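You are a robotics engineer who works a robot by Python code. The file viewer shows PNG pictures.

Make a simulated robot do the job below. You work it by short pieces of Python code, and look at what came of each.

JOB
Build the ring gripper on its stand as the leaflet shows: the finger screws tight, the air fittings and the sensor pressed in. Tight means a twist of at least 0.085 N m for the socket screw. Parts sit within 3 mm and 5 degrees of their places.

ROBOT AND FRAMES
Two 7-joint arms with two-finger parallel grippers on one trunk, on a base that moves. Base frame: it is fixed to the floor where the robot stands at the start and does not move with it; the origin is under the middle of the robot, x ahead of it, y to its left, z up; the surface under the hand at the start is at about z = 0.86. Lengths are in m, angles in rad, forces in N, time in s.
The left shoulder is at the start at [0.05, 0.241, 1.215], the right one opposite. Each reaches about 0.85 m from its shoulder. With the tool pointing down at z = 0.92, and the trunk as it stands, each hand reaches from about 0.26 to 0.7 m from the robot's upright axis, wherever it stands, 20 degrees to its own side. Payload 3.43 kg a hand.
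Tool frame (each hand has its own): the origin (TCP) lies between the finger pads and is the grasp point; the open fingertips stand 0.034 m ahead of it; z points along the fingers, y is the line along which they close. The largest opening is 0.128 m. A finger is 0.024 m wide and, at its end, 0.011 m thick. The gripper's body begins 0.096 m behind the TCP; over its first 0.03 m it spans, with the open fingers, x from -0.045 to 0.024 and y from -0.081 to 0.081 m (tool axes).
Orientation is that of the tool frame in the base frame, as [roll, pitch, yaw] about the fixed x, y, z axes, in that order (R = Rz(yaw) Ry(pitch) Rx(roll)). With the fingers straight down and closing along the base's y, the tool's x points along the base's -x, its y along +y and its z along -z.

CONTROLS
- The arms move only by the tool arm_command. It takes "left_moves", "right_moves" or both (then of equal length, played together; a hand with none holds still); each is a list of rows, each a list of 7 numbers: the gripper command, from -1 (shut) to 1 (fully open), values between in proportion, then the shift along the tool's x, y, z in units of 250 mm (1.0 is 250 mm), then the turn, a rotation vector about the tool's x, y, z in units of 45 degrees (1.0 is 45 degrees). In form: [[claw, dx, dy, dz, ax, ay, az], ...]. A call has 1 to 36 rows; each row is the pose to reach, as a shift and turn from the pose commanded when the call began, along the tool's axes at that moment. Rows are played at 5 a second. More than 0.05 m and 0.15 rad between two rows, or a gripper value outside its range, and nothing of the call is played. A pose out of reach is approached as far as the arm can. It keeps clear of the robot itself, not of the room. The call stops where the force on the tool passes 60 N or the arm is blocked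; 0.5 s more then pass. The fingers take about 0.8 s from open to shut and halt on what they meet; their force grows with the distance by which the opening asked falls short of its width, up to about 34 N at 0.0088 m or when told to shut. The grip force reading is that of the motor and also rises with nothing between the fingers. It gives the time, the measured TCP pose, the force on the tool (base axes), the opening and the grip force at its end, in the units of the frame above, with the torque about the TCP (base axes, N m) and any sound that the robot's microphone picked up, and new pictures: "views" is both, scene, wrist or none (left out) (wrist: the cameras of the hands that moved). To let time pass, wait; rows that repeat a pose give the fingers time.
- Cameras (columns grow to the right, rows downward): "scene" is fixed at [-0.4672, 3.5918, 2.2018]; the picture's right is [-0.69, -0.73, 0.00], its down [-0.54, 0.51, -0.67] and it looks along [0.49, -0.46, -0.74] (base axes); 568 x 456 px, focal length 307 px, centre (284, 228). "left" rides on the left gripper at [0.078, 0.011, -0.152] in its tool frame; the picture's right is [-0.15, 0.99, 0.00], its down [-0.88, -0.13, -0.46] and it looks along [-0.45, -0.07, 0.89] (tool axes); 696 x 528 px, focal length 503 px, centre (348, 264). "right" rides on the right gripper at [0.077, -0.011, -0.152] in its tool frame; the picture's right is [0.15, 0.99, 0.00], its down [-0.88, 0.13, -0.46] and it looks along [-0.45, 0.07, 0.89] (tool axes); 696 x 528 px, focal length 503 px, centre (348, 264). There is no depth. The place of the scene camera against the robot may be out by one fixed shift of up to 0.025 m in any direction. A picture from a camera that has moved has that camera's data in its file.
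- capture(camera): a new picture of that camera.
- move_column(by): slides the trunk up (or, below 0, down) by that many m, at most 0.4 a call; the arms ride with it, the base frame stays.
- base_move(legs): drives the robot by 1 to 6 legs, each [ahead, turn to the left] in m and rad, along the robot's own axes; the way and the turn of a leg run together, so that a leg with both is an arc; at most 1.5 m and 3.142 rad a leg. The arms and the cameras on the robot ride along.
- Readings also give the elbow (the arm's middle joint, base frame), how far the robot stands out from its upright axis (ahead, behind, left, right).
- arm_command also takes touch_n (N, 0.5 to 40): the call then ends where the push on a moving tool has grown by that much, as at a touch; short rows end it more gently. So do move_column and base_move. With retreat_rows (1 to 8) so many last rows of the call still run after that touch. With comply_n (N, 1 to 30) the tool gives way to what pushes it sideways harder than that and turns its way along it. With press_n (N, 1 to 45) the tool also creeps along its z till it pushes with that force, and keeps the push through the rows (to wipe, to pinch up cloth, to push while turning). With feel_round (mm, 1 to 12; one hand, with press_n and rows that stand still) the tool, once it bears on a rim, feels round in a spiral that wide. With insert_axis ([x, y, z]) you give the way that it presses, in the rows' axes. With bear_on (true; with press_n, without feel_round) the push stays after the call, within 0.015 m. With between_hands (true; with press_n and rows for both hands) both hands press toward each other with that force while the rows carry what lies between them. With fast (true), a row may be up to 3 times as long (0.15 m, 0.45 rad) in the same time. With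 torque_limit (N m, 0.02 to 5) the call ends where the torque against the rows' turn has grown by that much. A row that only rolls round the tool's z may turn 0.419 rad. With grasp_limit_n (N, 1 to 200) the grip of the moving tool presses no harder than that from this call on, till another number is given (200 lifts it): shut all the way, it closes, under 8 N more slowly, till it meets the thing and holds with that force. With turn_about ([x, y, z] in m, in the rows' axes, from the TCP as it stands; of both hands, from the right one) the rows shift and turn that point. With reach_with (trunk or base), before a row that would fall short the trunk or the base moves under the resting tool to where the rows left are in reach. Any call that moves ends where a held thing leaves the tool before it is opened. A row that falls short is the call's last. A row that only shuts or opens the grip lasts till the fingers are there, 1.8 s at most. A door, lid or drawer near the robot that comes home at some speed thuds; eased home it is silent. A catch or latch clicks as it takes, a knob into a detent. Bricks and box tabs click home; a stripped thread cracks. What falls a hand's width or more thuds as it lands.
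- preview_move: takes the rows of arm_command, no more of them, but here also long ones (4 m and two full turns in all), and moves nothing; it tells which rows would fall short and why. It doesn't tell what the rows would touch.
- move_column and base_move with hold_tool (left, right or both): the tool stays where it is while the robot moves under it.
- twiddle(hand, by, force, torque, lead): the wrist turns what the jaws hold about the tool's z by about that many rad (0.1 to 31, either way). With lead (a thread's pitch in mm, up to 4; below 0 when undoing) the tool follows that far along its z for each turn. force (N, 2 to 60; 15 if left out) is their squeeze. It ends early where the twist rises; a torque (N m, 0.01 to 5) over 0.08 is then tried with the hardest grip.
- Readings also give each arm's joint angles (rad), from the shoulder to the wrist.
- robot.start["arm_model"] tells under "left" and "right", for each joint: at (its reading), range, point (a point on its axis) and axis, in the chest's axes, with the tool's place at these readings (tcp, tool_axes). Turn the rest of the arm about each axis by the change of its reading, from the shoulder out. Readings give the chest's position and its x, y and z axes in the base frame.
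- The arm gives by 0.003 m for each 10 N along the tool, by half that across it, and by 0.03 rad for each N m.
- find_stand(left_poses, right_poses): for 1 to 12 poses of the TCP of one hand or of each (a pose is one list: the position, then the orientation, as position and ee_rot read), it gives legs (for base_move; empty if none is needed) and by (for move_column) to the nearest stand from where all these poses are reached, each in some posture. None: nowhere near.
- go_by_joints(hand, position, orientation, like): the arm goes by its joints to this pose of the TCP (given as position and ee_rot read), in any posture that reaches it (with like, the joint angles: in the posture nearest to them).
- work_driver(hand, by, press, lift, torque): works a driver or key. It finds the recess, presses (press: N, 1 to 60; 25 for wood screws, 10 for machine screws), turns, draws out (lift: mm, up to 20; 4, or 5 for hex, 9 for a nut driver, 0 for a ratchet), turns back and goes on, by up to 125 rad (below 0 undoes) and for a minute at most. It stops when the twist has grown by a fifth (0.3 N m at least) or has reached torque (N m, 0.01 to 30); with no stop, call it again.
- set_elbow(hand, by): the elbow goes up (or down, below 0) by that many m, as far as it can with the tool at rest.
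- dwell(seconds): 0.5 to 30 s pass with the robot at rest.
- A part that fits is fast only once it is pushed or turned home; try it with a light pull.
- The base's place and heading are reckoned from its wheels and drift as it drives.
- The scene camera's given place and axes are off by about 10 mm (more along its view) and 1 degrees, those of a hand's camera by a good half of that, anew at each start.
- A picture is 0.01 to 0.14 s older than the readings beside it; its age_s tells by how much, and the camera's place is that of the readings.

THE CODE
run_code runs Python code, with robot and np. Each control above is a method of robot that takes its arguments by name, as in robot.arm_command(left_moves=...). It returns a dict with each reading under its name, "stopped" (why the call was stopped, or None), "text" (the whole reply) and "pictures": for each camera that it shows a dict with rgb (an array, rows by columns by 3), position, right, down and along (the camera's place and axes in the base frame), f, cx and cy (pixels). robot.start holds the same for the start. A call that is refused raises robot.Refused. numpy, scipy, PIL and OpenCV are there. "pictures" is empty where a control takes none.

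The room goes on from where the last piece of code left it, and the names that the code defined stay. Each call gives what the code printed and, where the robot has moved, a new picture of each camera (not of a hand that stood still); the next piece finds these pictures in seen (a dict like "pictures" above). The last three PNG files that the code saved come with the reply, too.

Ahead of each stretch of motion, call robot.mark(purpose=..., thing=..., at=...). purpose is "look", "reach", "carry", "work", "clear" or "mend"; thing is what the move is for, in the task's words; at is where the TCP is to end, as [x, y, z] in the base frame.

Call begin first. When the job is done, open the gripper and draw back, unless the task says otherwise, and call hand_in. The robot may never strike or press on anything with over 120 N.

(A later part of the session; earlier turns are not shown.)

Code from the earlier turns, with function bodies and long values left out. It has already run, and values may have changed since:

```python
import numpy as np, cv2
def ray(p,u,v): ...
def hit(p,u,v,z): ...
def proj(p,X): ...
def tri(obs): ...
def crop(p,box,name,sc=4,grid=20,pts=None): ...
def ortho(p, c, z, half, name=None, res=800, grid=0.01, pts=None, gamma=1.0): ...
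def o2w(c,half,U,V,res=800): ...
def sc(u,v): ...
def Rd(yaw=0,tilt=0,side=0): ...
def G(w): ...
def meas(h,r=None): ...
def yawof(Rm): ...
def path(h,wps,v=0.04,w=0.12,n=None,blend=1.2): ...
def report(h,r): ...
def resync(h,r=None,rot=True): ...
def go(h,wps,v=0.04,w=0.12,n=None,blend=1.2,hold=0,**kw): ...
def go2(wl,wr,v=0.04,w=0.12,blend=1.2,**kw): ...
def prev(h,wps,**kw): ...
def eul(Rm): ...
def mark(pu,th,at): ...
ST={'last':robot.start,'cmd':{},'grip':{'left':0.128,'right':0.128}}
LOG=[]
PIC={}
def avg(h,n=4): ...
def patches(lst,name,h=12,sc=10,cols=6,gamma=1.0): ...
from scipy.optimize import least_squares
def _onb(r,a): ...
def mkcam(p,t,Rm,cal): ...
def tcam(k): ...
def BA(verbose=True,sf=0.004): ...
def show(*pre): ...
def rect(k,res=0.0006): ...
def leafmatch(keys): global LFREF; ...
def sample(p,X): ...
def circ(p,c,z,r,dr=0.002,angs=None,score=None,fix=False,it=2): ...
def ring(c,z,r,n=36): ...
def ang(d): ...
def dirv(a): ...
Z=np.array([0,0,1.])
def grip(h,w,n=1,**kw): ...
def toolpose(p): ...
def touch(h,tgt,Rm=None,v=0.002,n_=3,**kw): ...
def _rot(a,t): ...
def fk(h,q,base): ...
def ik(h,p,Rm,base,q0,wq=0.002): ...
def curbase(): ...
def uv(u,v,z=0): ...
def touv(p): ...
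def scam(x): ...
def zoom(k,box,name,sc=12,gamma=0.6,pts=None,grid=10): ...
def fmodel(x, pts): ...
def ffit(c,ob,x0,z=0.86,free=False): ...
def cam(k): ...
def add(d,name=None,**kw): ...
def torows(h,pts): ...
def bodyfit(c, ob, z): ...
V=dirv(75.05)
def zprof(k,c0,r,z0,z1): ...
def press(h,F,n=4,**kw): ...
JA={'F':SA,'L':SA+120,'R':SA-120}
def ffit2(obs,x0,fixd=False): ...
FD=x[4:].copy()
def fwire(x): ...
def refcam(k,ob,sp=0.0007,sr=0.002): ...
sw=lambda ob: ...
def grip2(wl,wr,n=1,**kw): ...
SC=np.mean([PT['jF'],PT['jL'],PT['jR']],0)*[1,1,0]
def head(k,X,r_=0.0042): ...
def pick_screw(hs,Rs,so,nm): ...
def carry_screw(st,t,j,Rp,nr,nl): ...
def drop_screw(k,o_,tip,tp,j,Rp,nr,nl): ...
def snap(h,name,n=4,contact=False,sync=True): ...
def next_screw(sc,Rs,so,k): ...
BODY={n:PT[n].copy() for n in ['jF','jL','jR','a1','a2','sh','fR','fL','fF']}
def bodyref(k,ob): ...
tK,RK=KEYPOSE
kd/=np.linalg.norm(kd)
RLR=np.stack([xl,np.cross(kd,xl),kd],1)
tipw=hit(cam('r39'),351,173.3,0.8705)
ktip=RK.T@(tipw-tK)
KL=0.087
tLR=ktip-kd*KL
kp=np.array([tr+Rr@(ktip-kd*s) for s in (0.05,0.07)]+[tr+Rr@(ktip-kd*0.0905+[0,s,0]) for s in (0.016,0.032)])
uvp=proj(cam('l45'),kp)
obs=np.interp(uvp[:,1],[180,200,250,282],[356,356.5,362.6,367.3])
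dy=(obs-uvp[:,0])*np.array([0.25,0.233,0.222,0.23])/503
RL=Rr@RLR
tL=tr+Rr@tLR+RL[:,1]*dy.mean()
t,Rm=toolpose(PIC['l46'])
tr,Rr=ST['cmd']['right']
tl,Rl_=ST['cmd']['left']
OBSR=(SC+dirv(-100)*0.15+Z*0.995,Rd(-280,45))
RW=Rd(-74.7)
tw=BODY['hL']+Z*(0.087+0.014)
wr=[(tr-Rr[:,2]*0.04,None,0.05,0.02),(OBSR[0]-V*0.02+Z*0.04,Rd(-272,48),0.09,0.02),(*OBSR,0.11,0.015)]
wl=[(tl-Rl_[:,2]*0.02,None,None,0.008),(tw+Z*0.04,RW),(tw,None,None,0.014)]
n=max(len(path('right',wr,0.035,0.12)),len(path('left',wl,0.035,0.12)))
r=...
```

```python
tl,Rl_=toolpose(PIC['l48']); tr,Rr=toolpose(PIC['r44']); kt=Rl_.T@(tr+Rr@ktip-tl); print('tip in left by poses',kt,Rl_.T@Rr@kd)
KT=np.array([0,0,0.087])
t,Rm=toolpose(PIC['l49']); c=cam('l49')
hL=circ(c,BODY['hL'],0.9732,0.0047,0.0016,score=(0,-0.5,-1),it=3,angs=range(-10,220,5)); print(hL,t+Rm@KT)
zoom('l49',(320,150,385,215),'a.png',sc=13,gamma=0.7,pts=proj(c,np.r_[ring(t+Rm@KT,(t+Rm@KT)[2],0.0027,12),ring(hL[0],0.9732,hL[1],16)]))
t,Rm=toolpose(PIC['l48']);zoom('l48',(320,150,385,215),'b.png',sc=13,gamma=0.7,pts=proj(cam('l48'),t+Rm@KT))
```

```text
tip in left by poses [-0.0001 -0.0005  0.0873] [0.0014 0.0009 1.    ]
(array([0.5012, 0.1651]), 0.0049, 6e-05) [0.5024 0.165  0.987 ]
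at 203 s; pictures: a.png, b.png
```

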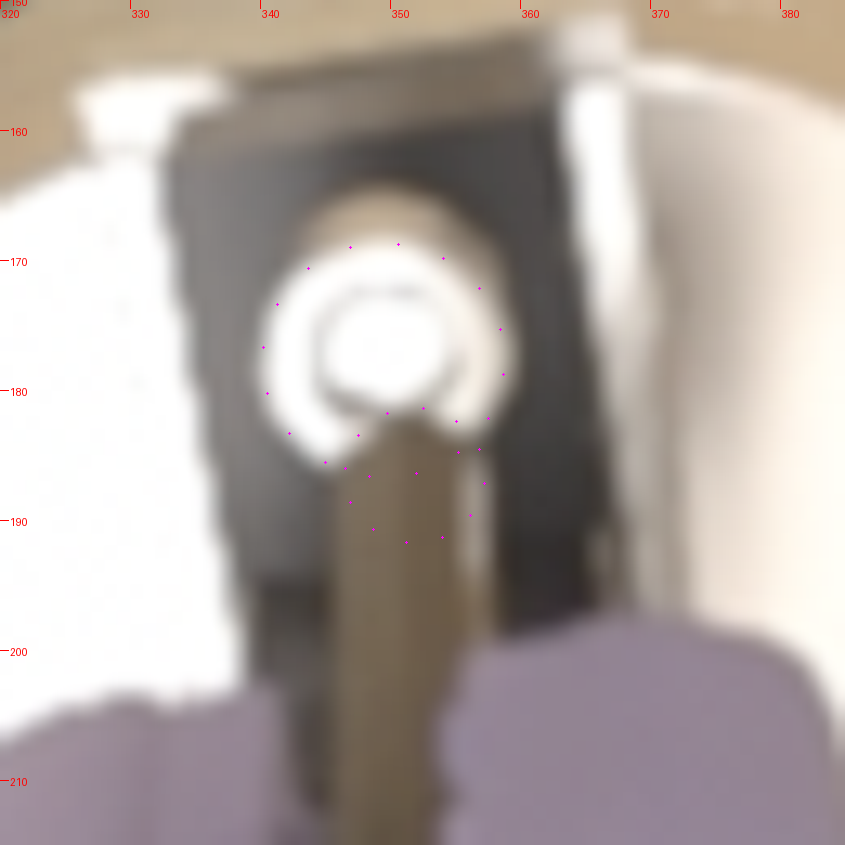

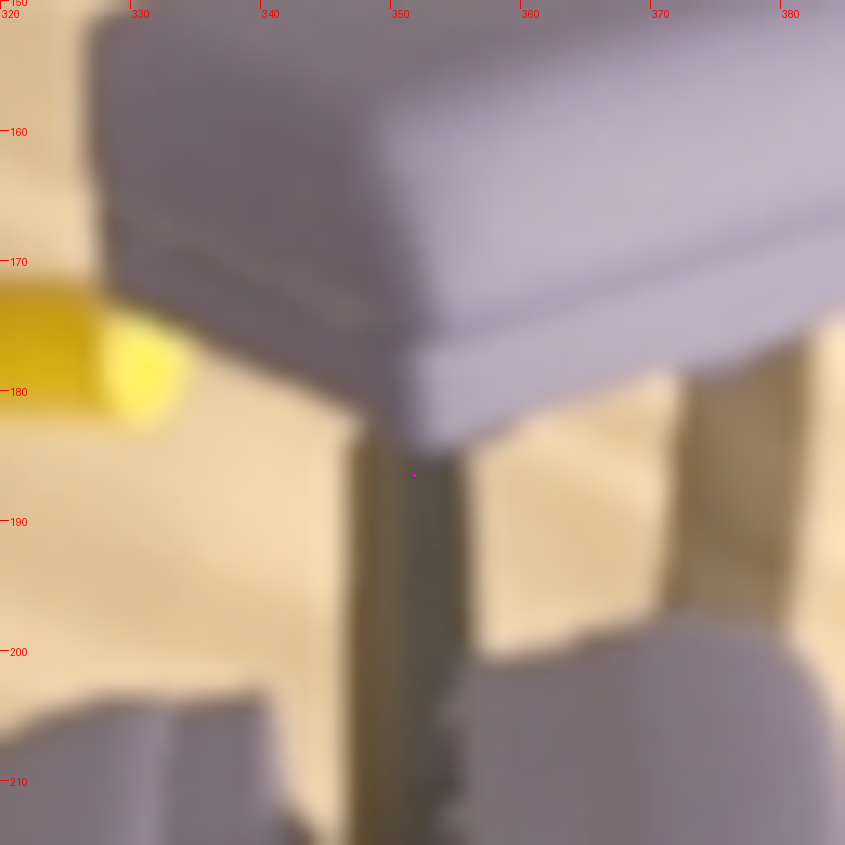

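```python
KT=np.array([0,-0.0004,0.087])
tw=np.r_[hL[0],0.9732+0.005]-RW@KT
mark('work','near left finger screw',tw-Z*0.011)
r=go('left',[(tw,RW)],v=0.005); snap('left','l50')
r=robot.work_driver(hand='left',by=45,press=10,lift=5,torque=0.2); ST['last']=r; LOG.append(r); print(r['text'])
resync('left'); snap('left','l51',contact=True); snap('right','r46')
zoom('l51',(300,130,410,240),'a.png',sc=8,gamma=0.7); zoom('r46',(240,220,440,400),'b.png',sc=5,gamma=0.7)
```

```text
left t 203.6 pos [0.5024 0.1655 1.0657] yaw -74.7 z [ 0.007  0.001 -1.   ] F [-0.8, 0.0, -0.8] T [-0.01, 0.01, -0.02] w 0.0045 gf 34.6 stop None
   q [1.728, 0.536, -1.466, 1.758, 1.733, -1.724, -0.038] cmd-meas [-0.8 -0.3 -0.5] chest [0.0617, 0.0685, 1.2078]
    ["left joints allow a turn about the tool's z of: [2.967, -3.142]"]
   l50 est [0.5018 0.1651 1.0653] est-cmd [ 0.3 -0.1  0.1] [ 0.1 -3.9 -0.4] est-meas [-0.6 -0.4 -0.4]
time_s: 264.1
left_position: [0.4976, 0.1691, 1.0659]
left_ee_rot: [-3.134, -0.007, -0.362]
left_ft_force: [0.4, 0.1, 0.2]
left_ft_torque: [0.02, 0.02, 0.03]
left_gripper_width: 0.0045
left_gripper_force: 34.1
left_joint angles: [1.642, 0.531, -1.356, 1.773, 1.674, -1.805, -2.222]
left_elbow: [0.3976, 0.4421, 1.2332]
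right_position: [0.4866, -0.0218, 0.9972]
right_ee_rot: [3.14, 0.782, -1.742]
right_ft_force: [0.1, 0.7, 1.0]
right_ft_torque: [0.03, 0.0, 0.0]
right_gripper_width: 0.1085
right_gripper_force: 0.1
right_joint angles: [1.979, 0.888, -2.222, 2.03, -0.888, 0.501, 2.332]
right_elbow: [0.2929, -0.4113, 1.278]
trunk travel left (down, up): [-0.379, 0.022]
robot x, y, heading: [0.065, 0.0675, -0.024]
stands out: [0.528, 0.28, 0.444, 0.544]
chest position: [0.0617, 0.0685, 1.2081]
chest axes: [[0.9997, -0.0249, 0.0], [0.0249, 0.9997, 0.0], [0.0, 0.0, 1.0]]
turned: 3.56
   l51 est [0.4983 0.1676 1.0664] est-cmd [ 0.7 -1.5  0.5] [ 1.  -0.2 -0.1] est-meas [ 0.7 -1.5  0.5]
   r46 est [ 0.4869 -0.0221  0.9965] est-cmd [ 0.1 -0.2  0.5] [-1.5  0.9  2.6] est-meas [ 0.3 -0.3 -0.7]
at 264 s; pictures: scene, left, a.png, b.png
```

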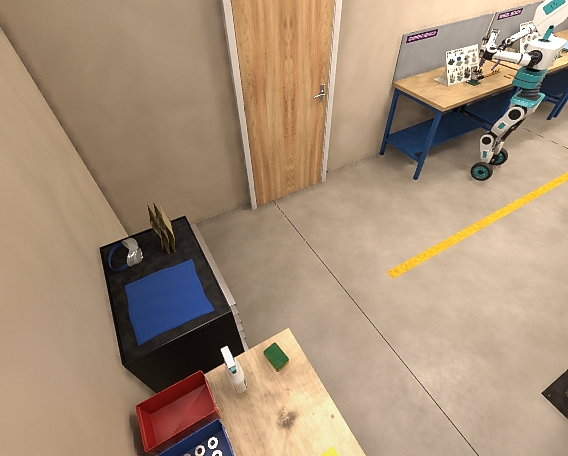

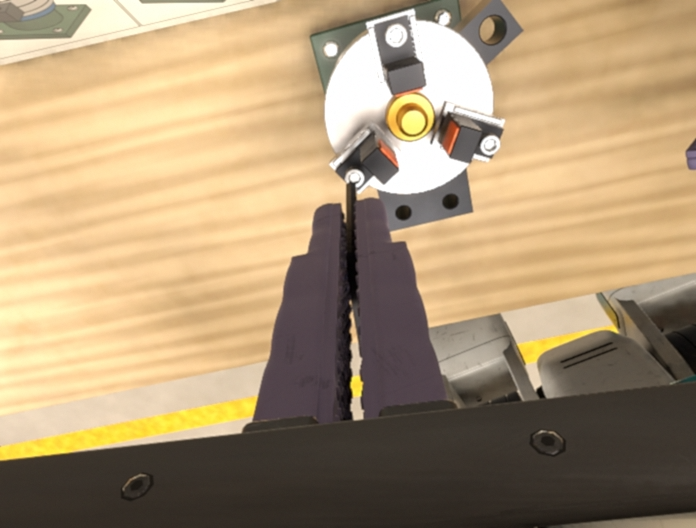

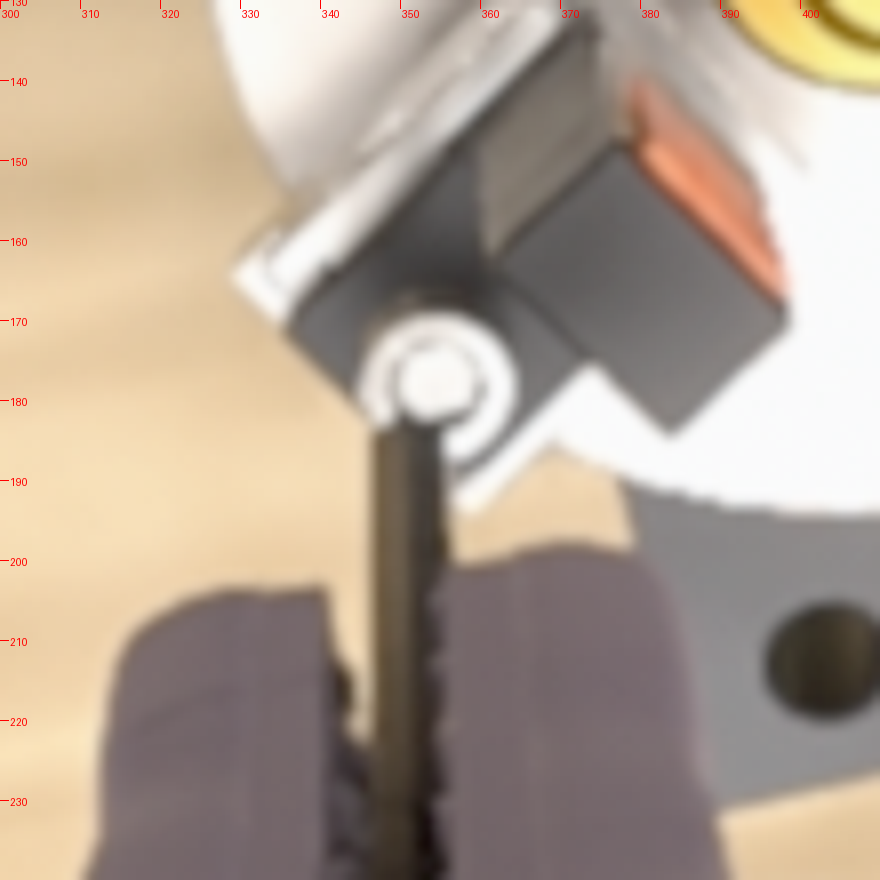

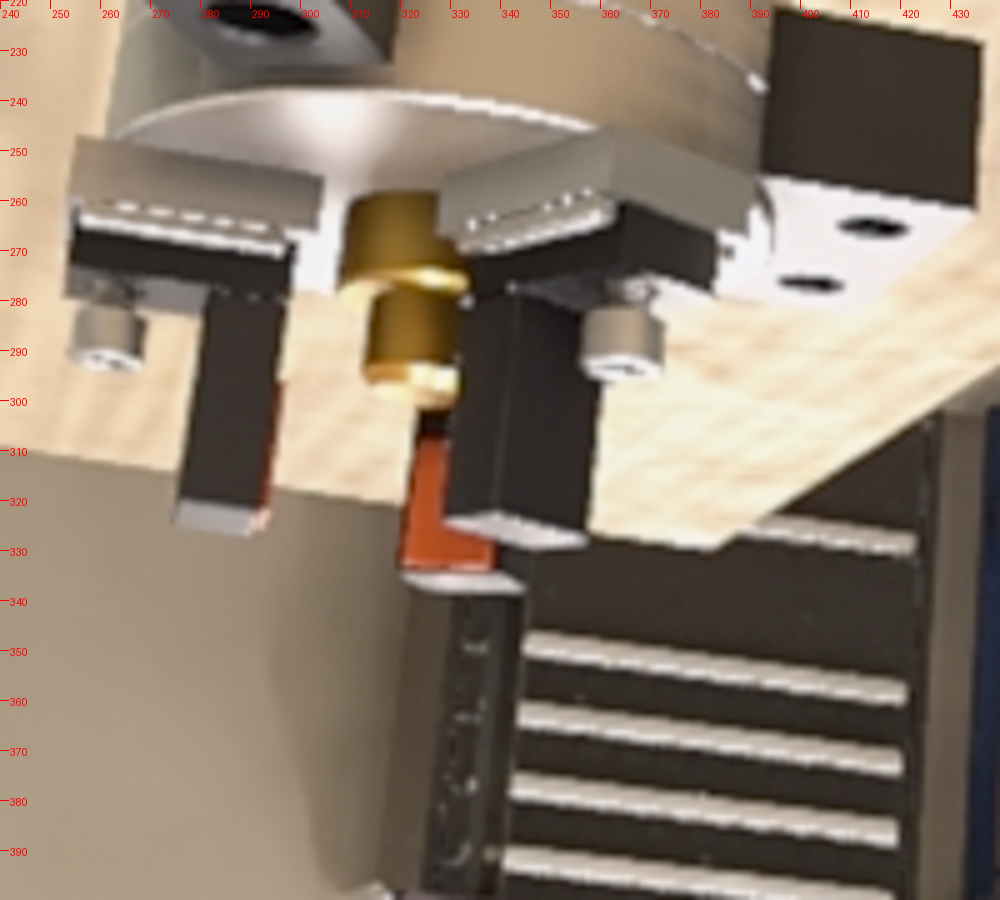

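```python
print({k:v for k,v in r.items() if k not in('pictures','text') and not k.startswith(('left','right'))})
Bd,c=bodyref('l51',{'a1':(403.7,212.5),'a2':(451,201),'sh':(492.5,30),'hR':(490.7,145.7),'hF':(396.7,35.7),'ctr':(413.5,123)})
def zon(c,X,u,v):
    s=least_squares(lambda z:proj(c,np.r_[X[:2],z])-[u,v],[X[2]]); return round(float(s.x[0]),4),s.fun.round(1)
print(zon(c,Bd['hL'],354.7,178.2),Bd['hL'],c['t']+c['R']@KT)
xg=np.r_[(Bd['jL']-dirv(JA['L']+0.5)*FD[5])[:2],JA['L']+0.5,Bd['jL'][2]]
zoom('l51',(300,130,410,240),'a.png',sc=8,gamma=0.7,pts=proj(c,np.r_[fwire(xg),ring(Bd['hL'],0.9732,0.0049,16),ring(c['t']+c['R']@KT,(c['t']+c['R']@KT)[2],0.0027,12)]))
```

```text
{'stopped': None, 'time_s': 264.1, 'trunk travel left (down, up)': [-0.379, 0.022], 'robot x, y, heading': [0.065, 0.0675, -0.024], 'stands out': [0.528, 0.28, 0.444, 0.544], 'chest position': [0.0617, 0.0685, 1.2081], 'chest axes': [[0.9997, -0.0249, 0.0], [0.0249, 0.9997, 0.0], [0.0, 0.0, 1.0]], 'turned': 3.56}
  body l51 [-2.   1.  -0.3  0.2] [ 0.   0.6 -0.1  0.7  0.4  0.1 -0.1 -0.8 -0.1  0.3 -0.1 -0.7]
(0.9713, array([ 0.1, -0. ])) [0.5    0.1659 0.9729] [0.4992 0.1685 0.9794]
at 264 s; pictures: c.png, a.png
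```

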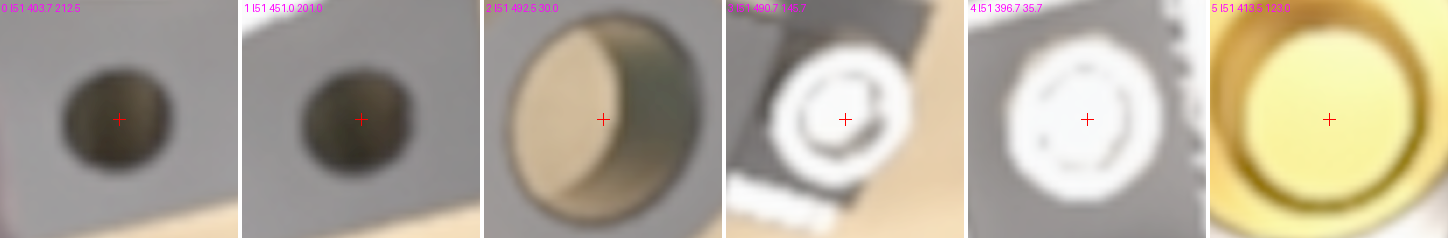

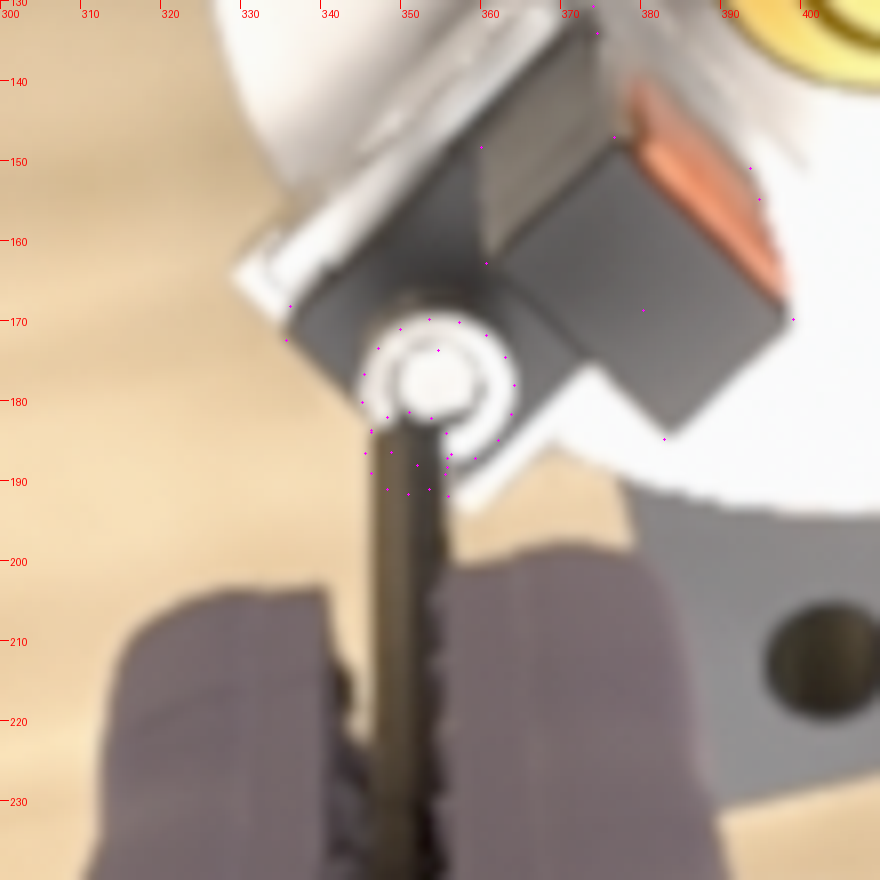

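```python
def play(h,pts,**kw):
    r=robot.arm_command(**{h+'_moves':torows(h,pts)},**kw); ST['last']=r; LOG.append(r); ST['cmd'][h]=(pts[-1][0],pts[-1][1]); report(h,r); return r
def rollpts(p,Rm,a,step):
    n=int(np.ceil(abs(a)/step))+1; w=np.ones(n); 
    if n>2: w[0]=w[-1]=0.5
    return [(p,Rm@_rot(Z,s),0.) for s in np.cumsum(w)/w.sum()*a]
def windback(tipxyz,a,lift_first=0):
    p0,Rc=ST['cmd']['left']; Rm=Rd(yawof(Rc)); R1=Rm@_rot(Z,-a); p=np.array(tipxyz)-R1@KT
    pts=[]
    if lift_first: 
        pl=np.r_[p0[:2],p[2]]; pts+=[((p0+pl)/2,Rc,0.),(pl,Rc,0.)]
    else: pts+=[((p0+p)/2,Rm,0.)]
    pts+=[(p,Rm,0.)]+rollpts(p,Rm,-a,0.41)
    return play('left',pts)
NP=[100]
def aim(j,zh,show_=None):
    NP[0]+=1; k='l%d'%NP[0]; snap('left',k,sync=False); c=cam(k); y=yawof(c['R']); tp=c['t']+c['R']@KT
    best=None
    for dx in (-.0015,0,.0015):
        for dy in (-.0015,0,.0015):
            o=circ(c,tp[:2]+[dx,dy],zh,0.0048,0.0013,score=(0,-0.5,-1),it=3,angs=np.arange(y+55,y+306,5),fix=True)
            ri=ring(o[0],zh,0.0039,24); ro=ring(o[0],zh,0.0062,24); sc=np.median(sample(c,ri)[:,2]-sample(c,ro)[:,2])-o[2]*1e5
            if best is None or sc>best[0]: best=(sc,o)
    o=best[1]; d=np.r_[o[0]-tp[:2],0]; print('  aim',k,o,'head-tip',(d*1e3).round(1),'tip z',tp[2].round(4))
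    if show_: zoom(k,(320,150,385,215),show_,sc=9,gamma=0.7,pts=proj(c,np.r_[ring(tp,tp[2],0.0027,12),ring(o[0],zh,0.0048,16)]))
    return d,np.r_[o[0],zh]
q7=ST['last']['left_joint angles'][6]
r=windback([0.5005,0.1655,0.9765],2.65-q7)
d,H=aim('L',0.9725,'a.png')
```

```text
left t 267.5 pos [0.5016 0.165  1.0646] yaw 78.3 z [ 0.    -0.001 -1.   ] F [0.1, 0.7, 0.0] T [-0.06, 0.01, -0.03] w 0.0045 gf 33.6 stop None
   q [1.911, 0.536, -1.703, 1.759, 1.864, -1.559, 2.594] cmd-meas [-1.5  0.6 -1.1] chest [0.0617, 0.0683, 1.2082]
    ["left joints allow a turn about the tool's z of: [5.585, -0.349]"]
   l101 est [0.5008 0.1649 1.0638] est-cmd [ 0.7 -0.6  0.3] [-0.4 -0.6 -1.1] est-meas [-0.8 -0.1 -0.8]
  aim l101 (array([0.5006, 0.1653]), 0.0048, 5e-05) head-tip [-0.7  0.5  0. ] tip z 0.9768
at 267 s; pictures: scene, left, a.png
```

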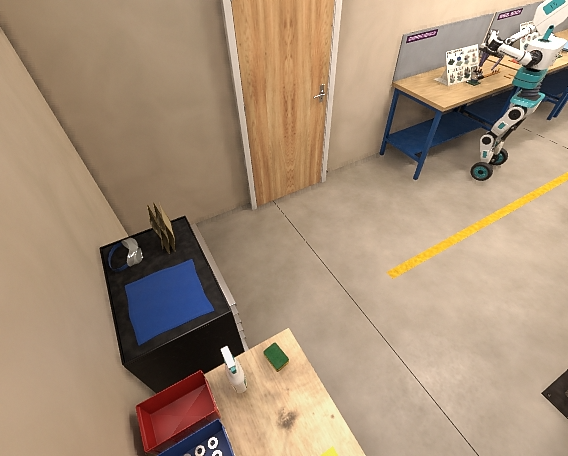

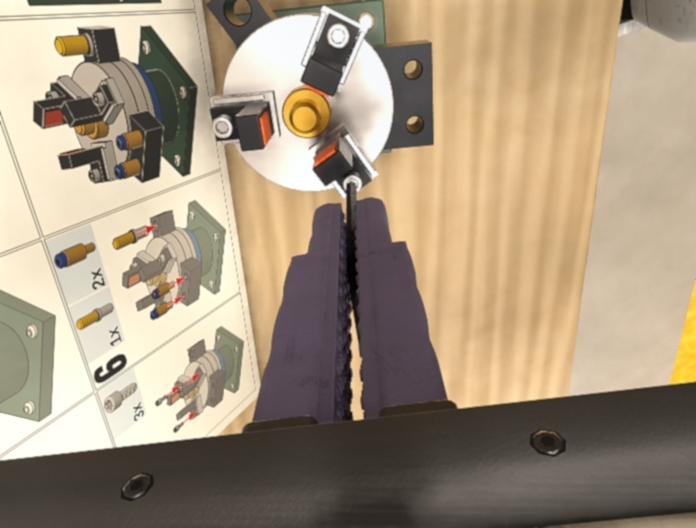

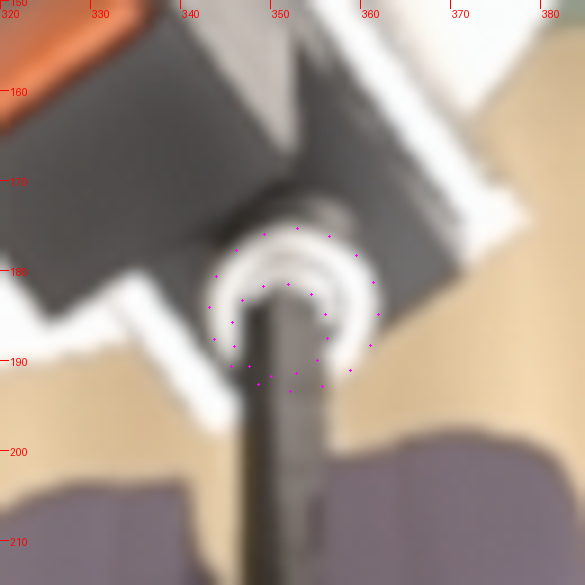

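```python
def stroke(a,step,F,tq=None):
    p0,Rc=ST['cmd']['left']; kw=dict(press_n=F)
    if tq: kw['torque_limit']=tq
    q0=ST['last']['left_joint angles'][6]; y0=yawof(meas('left')[1])
    r=play('left',rollpts(p0,Rc,a,step),**kw); m,Rm=meas('left')
    dq=q0-r['left_joint angles'][6]; turn=dq+np.radians((y0-yawof(Rm)-np.degrees(dq)+180)%360-180)
    ST['cmd']['left']=(np.r_[p0[:2],m[2]-(0.001+0.0004*F if not r['stopped'] else 0)],ST['cmd']['left'][1] if not r['stopped'] else Rd(yawof(Rm)))
    if r['stopped'] and 'measured' in r['stopped']: resync('left')
    print('   turned %.2f tip'%turn,m+Rm@KT); return r,turn
p0=ST['cmd']['left'][0]
r=go('left',[(p0+d-Z*0.002,None)],v=0.002,blend=0.3)
r=touch('left',p0+d-Z*0.009,v=0.0015,n_=3)
d,H=aim('L',0.9725,'a.png')
r,tu=stroke(1.05,0.15,6,0.15)
d,H=aim('L',0.9725,'b.png')
```

```text
left t 268.2 pos [0.5003 0.1662 1.0632] yaw 78.1 z [ 0.003 -0.003 -1.   ] F [0.5, 0.7, 0.1] T [-0.03, -0.01, 0.02] w 0.0045 gf 34.1 stop None
   q [1.908, 0.539, -1.705, 1.766, 1.861, -1.555, 2.594] cmd-meas [-0.8 -0.1 -1.7] chest [0.0617, 0.0685, 1.2082]
    ["left joints allow a turn about the tool's z of: [5.585, -0.349]"]
left t 269.6 pos [0.5004 0.1661 1.0592] yaw 78.1 z [ 0.003 -0.003 -1.   ] F [-0.3, -0.6, -0.3] T [-0.05, -0.02, -0.01] w 0.0045 gf 33.9 stop stopped in row 5 (left hand): the force on the tool changed by as much as was asked; the commanded pose now lies on the row's line, as far along as the tool got
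   q [1.902, 0.539, -1.707, 1.766, 1.855, -1.55, 2.594] cmd-meas [-0.9  0.  -4.7] chest [0.0617, 0.0684, 1.2082]
    ["left joints allow a turn about the tool's z of: [5.585, -0.349]", "stopped in row 5 (left hand): the force on the tool changed by as much as was asked; the commanded pose now lies on the row's line, as far along as the tool got"]
   RESYNC
   l102 est [0.4998 0.1662 1.0591] est-cmd [ 0.4  0.1 -0.1] [-1.4 -2.1 -3.5] est-meas [-0.6  0.1 -0.1]
  aim l102 (array([0.5003, 0.1663]), 0.0048, 9e-05) head-tip [-0.1  0.3  0. ] tip z 0.9722
left t 271.9 pos [0.501  0.1665 1.0565] yaw 18.0 z [ 0.002  0.    -1.   ] F [-0.7, 0.0, 5.5] T [0.01, 0.04, 0.0] w 0.0045 gf 34.2 stop None
   q [1.813, 0.545, -1.602, 1.768, 1.789, -1.62, 1.566] cmd-meas [-1.5 -0.4  2.7] chest [0.0612, 0.0685, 1.2082]
    ["left joints allow a turn about the tool's z of: [4.538, -1.396]"]
   turned 1.05 tip [0.5013 0.1661 0.9695]
   l103 est [0.5006 0.1668 1.0563] est-cmd [1.2 0.7 3.2] [ 0.5 -3.3 -5. ] est-meas [-0.4  0.3 -0.2]
  aim l103 (array([0.5009, 0.1666]), 0.0048, 0.0001) head-tip [-0.2  0.2  0. ] tip z 0.9693
at 272 s; pictures: scene, left, a.png, b.png
```

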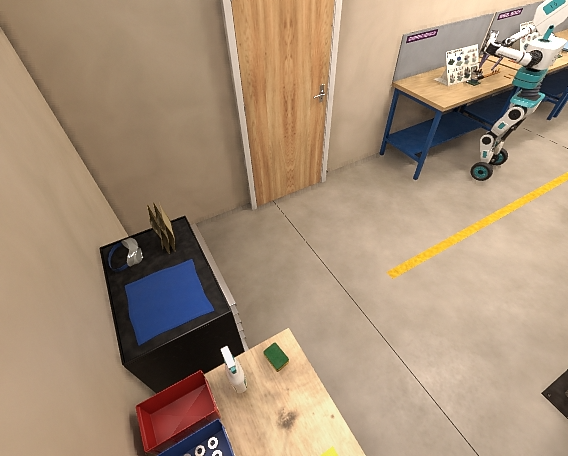

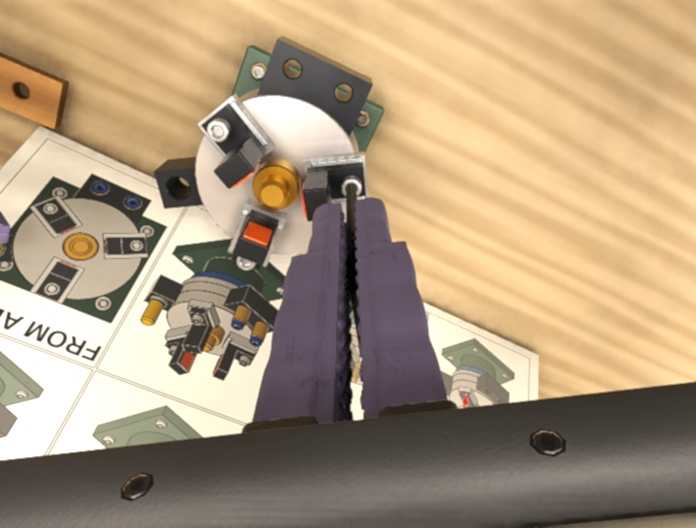

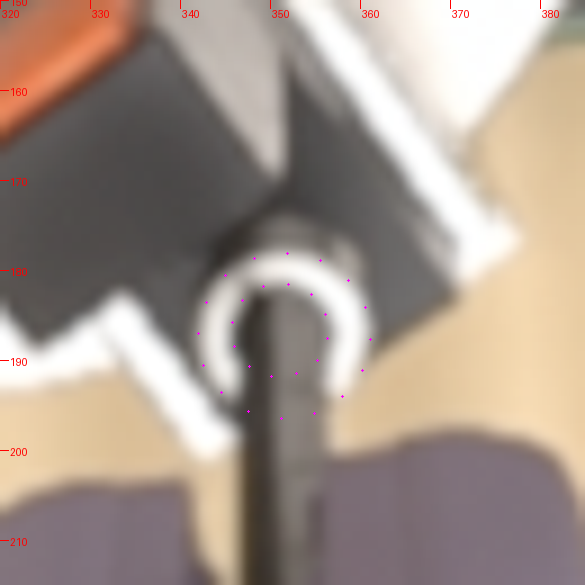

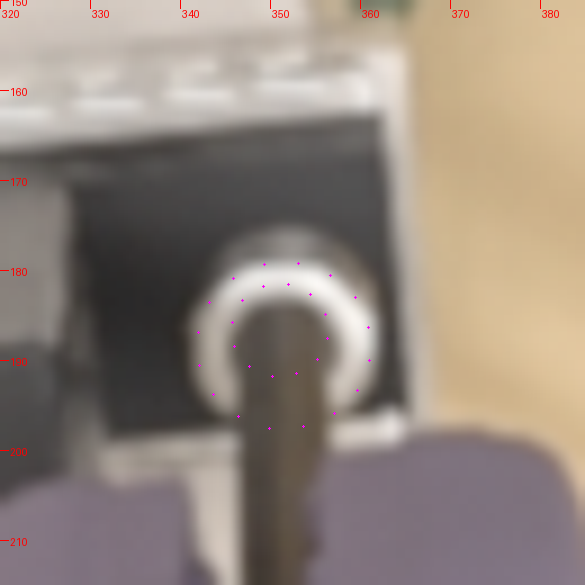

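```python
r,tu=stroke(4.19,0.3,6,0.15)
d,H=aim('L',0.9718,'a.png')
if not r['stopped']:
    p0=ST['cmd']['left'][0]
    r=windback(np.r_[(p0+Rd(78)@KT)[:2],0.9745],5.236,lift_first=1)
    d,H=aim('L',0.9716,'b.png')
```

```text
left t 275.3 pos [0.4999 0.1658 1.0567] yaw 138.1 z [ 0.008  0.004 -1.   ] F [-0.3, 0.5, 6.4] T [0.03, -0.05, 0.0] w 0.0045 gf 33.9 stop None
   q [1.592, 0.52, -1.326, 1.773, 1.632, -1.817, -2.587] cmd-meas [-0.4  0.3 -3.6] chest [0.0613, 0.0683, 1.2082]
    ["left joints allow a turn about the tool's z of: [0.349, -5.585]"]
   turned 4.19 tip [0.5009 0.1665 0.9697]
   l104 est [0.4997 0.165  1.0563] est-cmd [ 0.2 -1.1  3. ] [ 4.6 -8.7 -1.6] est-meas [-0.2 -0.8 -0.4]
  aim l104 (array([0.5004, 0.1656]), 0.0048, 3e-05) head-tip [-0.3 -0.1  0. ] tip z 0.9693
left t 279.2 pos [0.5015 0.166  1.0618] yaw 77.8 z [ 0.004 -0.001 -1.   ] F [-0.6, 0.4, -0.1] T [0.0, 0.02, 0.0] w 0.0045 gf 33.7 stop None
   q [1.873, 0.543, -1.66, 1.768, 1.833, -1.585, 2.602] cmd-meas [-2.   0.1 -0.3] chest [0.0617, 0.0686, 1.2081]
    ["left joints allow a turn about the tool's z of: [5.585, -0.349]"]
   l105 est [0.5    0.166  1.0615] est-cmd [ 0.6 -0.1 -0. ] [ 0.1 -2.7 -3.3] est-meas [-1.5 -0.  -0.3]
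  aim l105 (array([0.5006, 0.1658]), 0.0048, 5e-05) head-tip [-0.  -0.1  0. ] tip z 0.9745
at 279 s; pictures: scene, left, a.png, b.png
```

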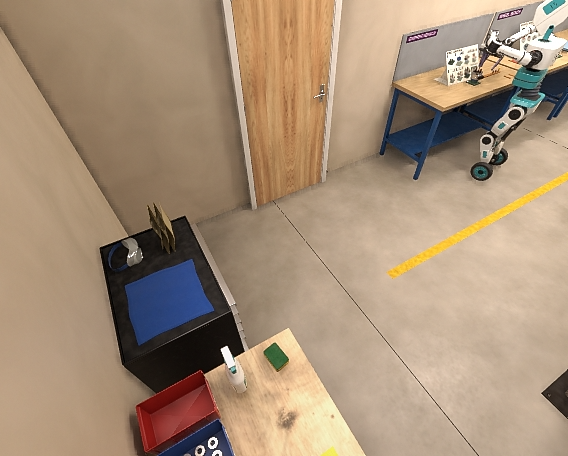

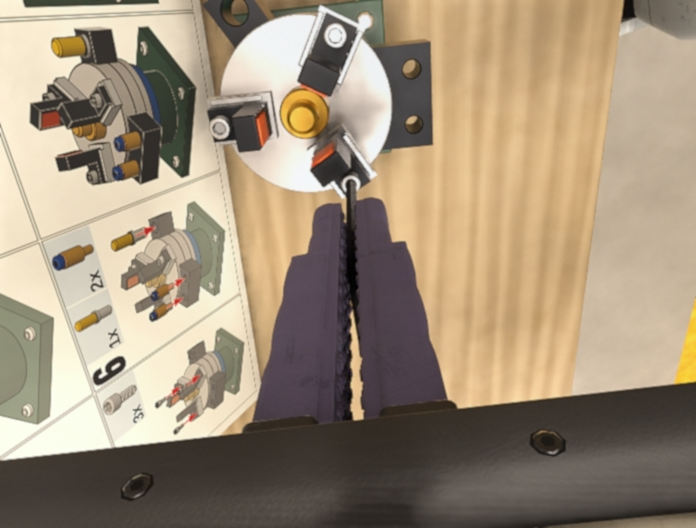

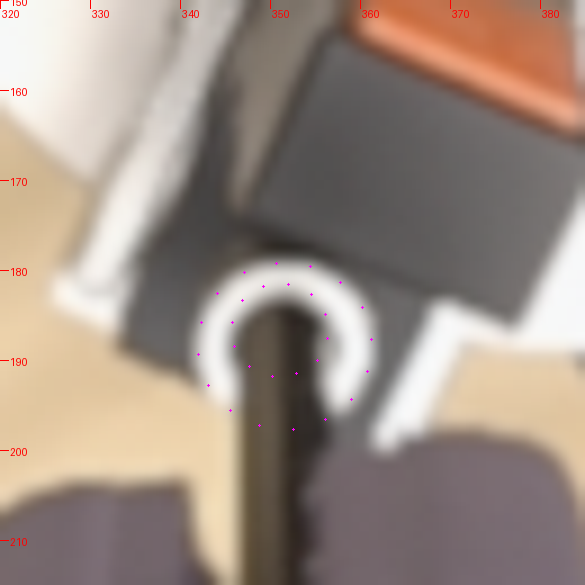

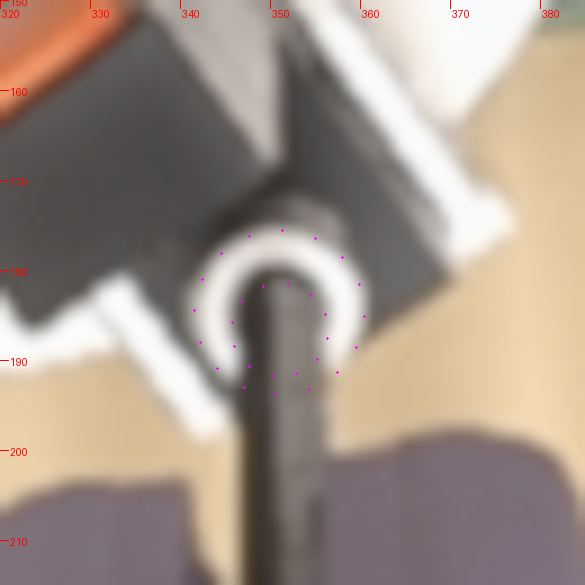

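```python
def stroke(a,step,F,tq=None,d=np.zeros(3),still=0):
    p0,Rc=ST['cmd']['left']; kw=dict(press_n=F); p0=p0+d
    if tq: kw['torque_limit']=tq
    q0=ST['last']['left_joint angles'][6]; y0=yawof(meas('left')[1])
    r=play('left',[(p0,Rc,0.)]*still+rollpts(p0,Rc,a,step),**kw); m,Rm=meas('left')
    dq=q0-r['left_joint angles'][6]; turn=dq+np.radians((y0-yawof(Rm)-np.degrees(dq)+180)%360-180)
    ST['cmd']['left']=(np.r_[p0[:2],m[2]-(0.001+0.0004*F if not r['stopped'] else 0)],ST['cmd']['left'][1] if not r['stopped'] else Rd(yawof(Rm)))
    if r['stopped'] and 'measured' in r['stopped']: resync('left')
    print('   turned %.2f tip'%turn,m+Rm@KT); return r,turn
def cycle(d,zh,step=0.3,tq=0.15):
    r,tu=stroke(5.236,step,6,tq,d*0.7 if np.linalg.norm(d)>0.0003 else d*0,still=3)
    zh-=tu/2/np.pi*0.001
    d,H=aim('',zh,'a.png'); zt=(toolpose(PIC['l%d'%NP[0]])[0][2]-KT[2])
    if r['stopped'] or zt>zh-0.0012: print('HALT',zh,zt); return None,zh
    p0,Rc=ST['cmd']['left']
    r=windback(np.r_[(p0+Rc@_rot(Z,-5.236)@KT)[:2],zt+0.0058],5.236,lift_first=1)
    d,H=aim('',zh,'b.png'); return d,zh
zh=0.9716
for i in range(2):
    d,zh=cycle(d,zh)
    if d is None: break
```

```text
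left t 284.2 pos [0.5019 0.1665 1.056 ] yaw 138.0 z [ 0.004 -0.006 -1.   ] F [-0.1, 0.0, 6.1] T [-0.03, 0.06, 0.02] w 0.0045 gf 33.7 stop None
   q [1.576, 0.525, -1.311, 1.772, 1.628, -1.82, -2.595] cmd-meas [-2.4 -0.4  5.5] chest [0.0612, 0.0683, 1.2081]
    ["left joints allow a turn about the tool's z of: [0.349, -5.585]"]
   turned 5.23 tip [0.5025 0.1663 0.969 ]
   l106 est [0.5009 0.166  1.0552] est-cmd [ 1.4 -0.1  2.6] [-5.3 -2.9 -2.4] est-meas [-1.  -0.5 -0.8]
  aim l106 (array([0.5011, 0.1658]), 0.0048, 4e-05) head-tip [-0.2 -0.1  0. ] tip z 0.9682
left t 288.0 pos [0.5008 0.1663 1.0603] yaw 78.3 z [ 0.    -0.001 -1.   ] F [-0.7, 0.2, 0.5] T [-0.01, 0.02, 0.04] w 0.0045 gf 34.3 stop None
   q [1.829, 0.543, -1.611, 1.759, 1.806, -1.621, 2.609] cmd-meas [-1.3 -0.2  0.7] chest [0.0617, 0.0684, 1.2082]
    ["left joints allow a turn about the tool's z of: [5.585, -0.349]"]
   l107 est [0.5    0.1657 1.0606] est-cmd [ 0.5 -0.4 -0.4] [-0.4  0.5  1.2] est-meas [-0.8 -0.6  0.3]
  aim l107 (array([0.4998, 0.1655]), 0.0048, 9e-05) head-tip [-0.5 -0.1  0. ] tip z 0.9736
left t 292.8 pos [0.5012 0.1665 1.0557] yaw 138.2 z [ 0.009  0.001 -1.   ] F [1.5, 0.0, 7.4] T [-0.02, -0.02, -0.03] w 0.0045 gf 34.0 stop None
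   q [1.564, 0.518, -1.299, 1.777, 1.613, -1.834, -2.587] cmd-meas [-2.1 -0.4  5.3] chest [0.0613, 0.0683, 1.2082]
    ["left joints allow a turn about the tool's z of: [0.349, -5.585]"]
   turned 5.24 tip [0.5022 0.1669 0.9687]
   l108 est [0.5    0.1656 1.0549] est-cmd [ 0.9 -0.4  2.6] [ 1.6 -9.1  0.3] est-meas [-1.2 -0.9 -0.8]
  aim l108 (array([0.5007, 0.1662]), 0.0048, 4e-05) head-tip [-0.3  0.1  0. ] tip z 0.9679
left t 296.6 pos [0.5012 0.1667 1.0605] yaw 77.9 z [-0.002 -0.001 -1.   ] F [0.3, 0.3, 0.3] T [0.01, 0.04, -0.03] w 0.0045 gf 34.0 stop None
   q [1.81, 0.541, -1.588, 1.763, 1.792, -1.635, 2.611] cmd-meas [-2.1 -0.6  0.2] chest [0.0618, 0.0685, 1.2079]
    ["left joints allow a turn about the tool's z of: [5.585, -0.349]"]
   l109 est [0.4999 0.1663 1.0604] est-cmd [ 0.9  0.2 -0.3] [-0.1  0.4 -3.2] est-meas [-1.3 -0.4 -0.1]
  aim l109 (array([0.5   , 0.1665]), 0.0048, 8e-05) head-tip [-0.3  0.4  0. ] tip z 0.9734
at 297 s; pictures: scene, a.png, b.png
```

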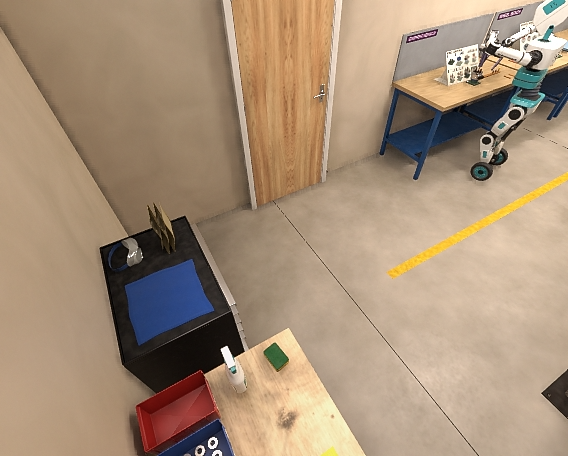

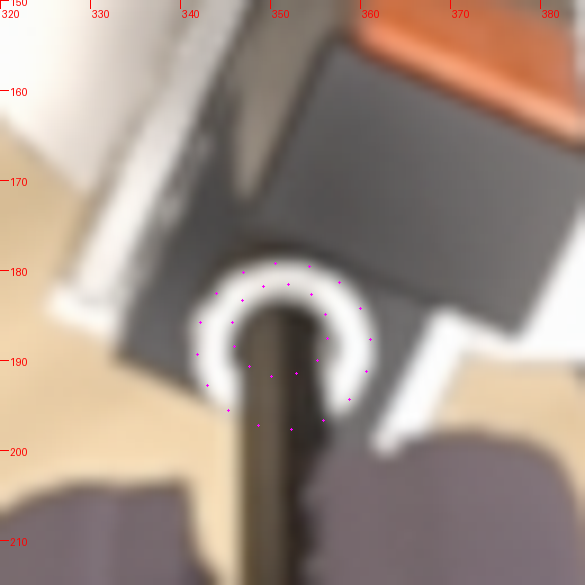

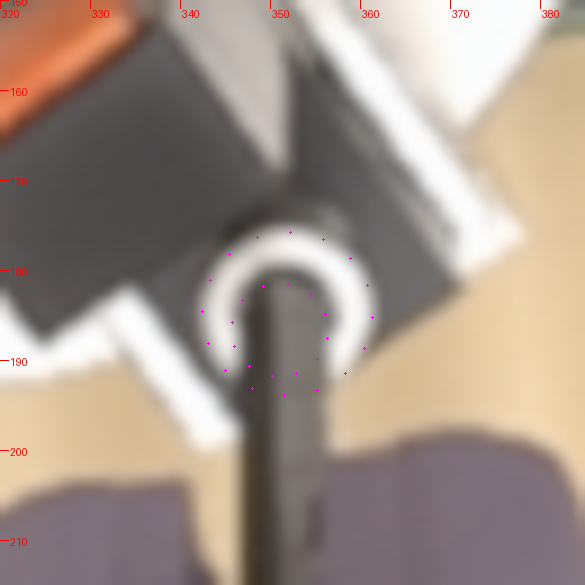

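```python
d,zh=cycle(d,0.9703,step=0.18,tq=0.15)
print(ST['last']['text'])
```

```text
left t 302.7 pos [0.5    0.1666 1.0545] yaw -155.3 z [ 0.012 -0.006 -1.   ] F [0.4, -0.8, 0.3] T [0.0, -0.07, -0.02] w 0.0045 gf 34.0 stop stopped in row 28 (left hand): the torque grew by the amount asked; the commanded pose is now the measured one
   q [1.588, 0.532, -1.328, 1.785, 1.63, -1.803, -1.424] cmd-meas [-1.1 -0.3  6.2] chest [0.0616, 0.0686, 1.2078]
    ["left joints allow a turn about the tool's z of: [1.571, -4.363]", 'stopped in row 28 (left hand): the torque grew by the amount asked; the commanded pose is now the measured one']
   turned 4.07 tip [0.5009 0.1664 0.9675]
   l110 est [0.4998 0.166  1.0542] est-cmd [-0.2 -0.6 -0.3] [ 0.2 -0.1  0.6] est-meas [-0.2 -0.6 -0.3]
  aim l110 (array([0.5007, 0.1656]), 0.0048, 5e-05) head-tip [ 0.  -0.3  0. ] tip z 0.9672
HALT 0.9696521966551953 0.9671873465962402
time_s: 302.7
left_position: [0.5, 0.1666, 1.0545]
left_ee_rot: [3.131, -0.008, 0.431]
left_ft_force: [0.4, -0.8, 0.3]
left_ft_torque: [0.0, -0.07, -0.02]
left_gripper_width: 0.0045
left_gripper_force: 34.0
left_joint angles: [1.588, 0.532, -1.328, 1.785, 1.63, -1.803, -1.424]
left_elbow: [0.3953, 0.4428, 1.2157]
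right_position: [0.4865, -0.0216, 0.997]
right_ee_rot: [3.14, 0.782, -1.742]
right_ft_force: [-0.2, -0.1, -0.3]
right_ft_torque: [-0.02, -0.03, 0.01]
right_gripper_width: 0.1085
right_gripper_force: 0.2
right_joint angles: [1.981, 0.888, -2.222, 2.03, -0.887, 0.503, 2.332]
right_elbow: [0.2942, -0.4095, 1.2788]
left joints allow a turn about the tool's z of: [1.571, -4.363]
trunk travel left (down, up): [-0.379, 0.023]
robot x, y, heading: [0.065, 0.0675, -0.024]
stands out: [0.531, 0.28, 0.445, 0.543]
chest position: [0.0616, 0.0686, 1.2078]
chest axes: [[0.9997, -0.0249, 0.0001], [0.0249, 0.9997, -0.0001], [-0.0001, 0.0001, 1.0]]
stopped in row 28 (left hand): the torque grew by the amount asked; the commanded pose is now the measured one
at 303 s; pictures: scene, left, a.png
```

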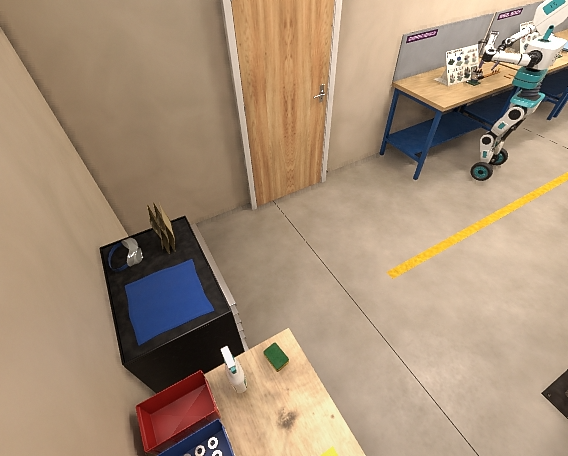

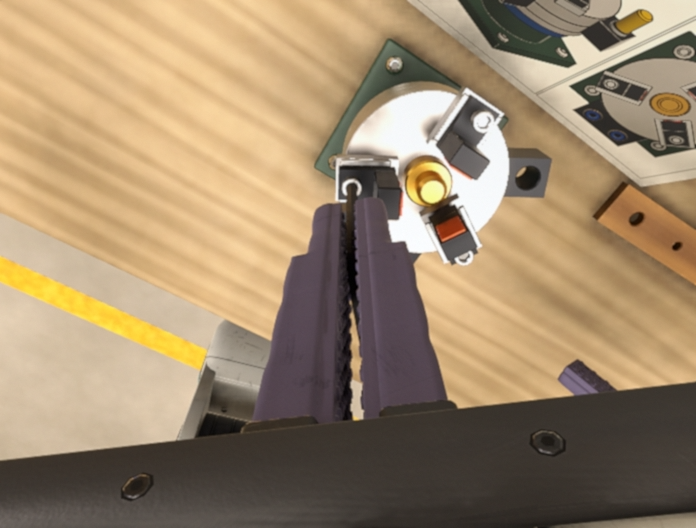

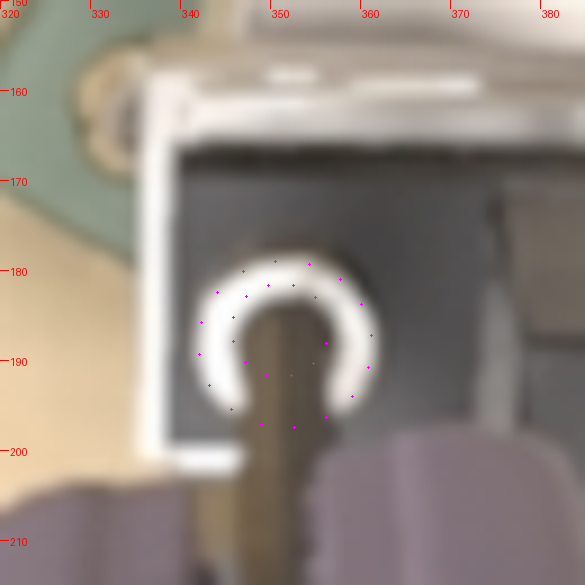

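```python
r,tu=stroke(0.7,0.04,6,0.2,still=2)
d,H=aim('',0.97,'a.png')
```

```text
left t 304.6 pos [0.5    0.1664 1.0545] yaw -161.4 z [ 0.016 -0.005 -1.   ] F [0.0, -0.4, -0.3] T [-0.02, 0.01, 0.04] w 0.0045 gf 34.0 stop stopped in row 7 (left hand): the torque grew by the amount asked; the commanded pose is now the measured one
   q [1.585, 0.531, -1.323, 1.787, 1.625, -1.808, -1.529] cmd-meas [0.  0.2 0. ] chest [0.0616, 0.0685, 1.2078]
    ["left joints allow a turn about the tool's z of: [1.396, -4.538]", 'stopped in row 7 (left hand): the torque grew by the amount asked; the commanded pose is now the measured one']
   turned 0.11 tip [0.5013 0.1664 0.9675]
   l111 est [0.4998 0.1656 1.0546] est-cmd [-0.2 -0.8  0.1] [0.  0.5 0. ] est-meas [-0.2 -0.8  0.1]
  aim l111 (array([0.5011, 0.1654]), 0.0048, 8e-05) head-tip [-0.  -0.2  0. ] tip z 0.9676
at 305 s; pictures: scene, left, a.png
```

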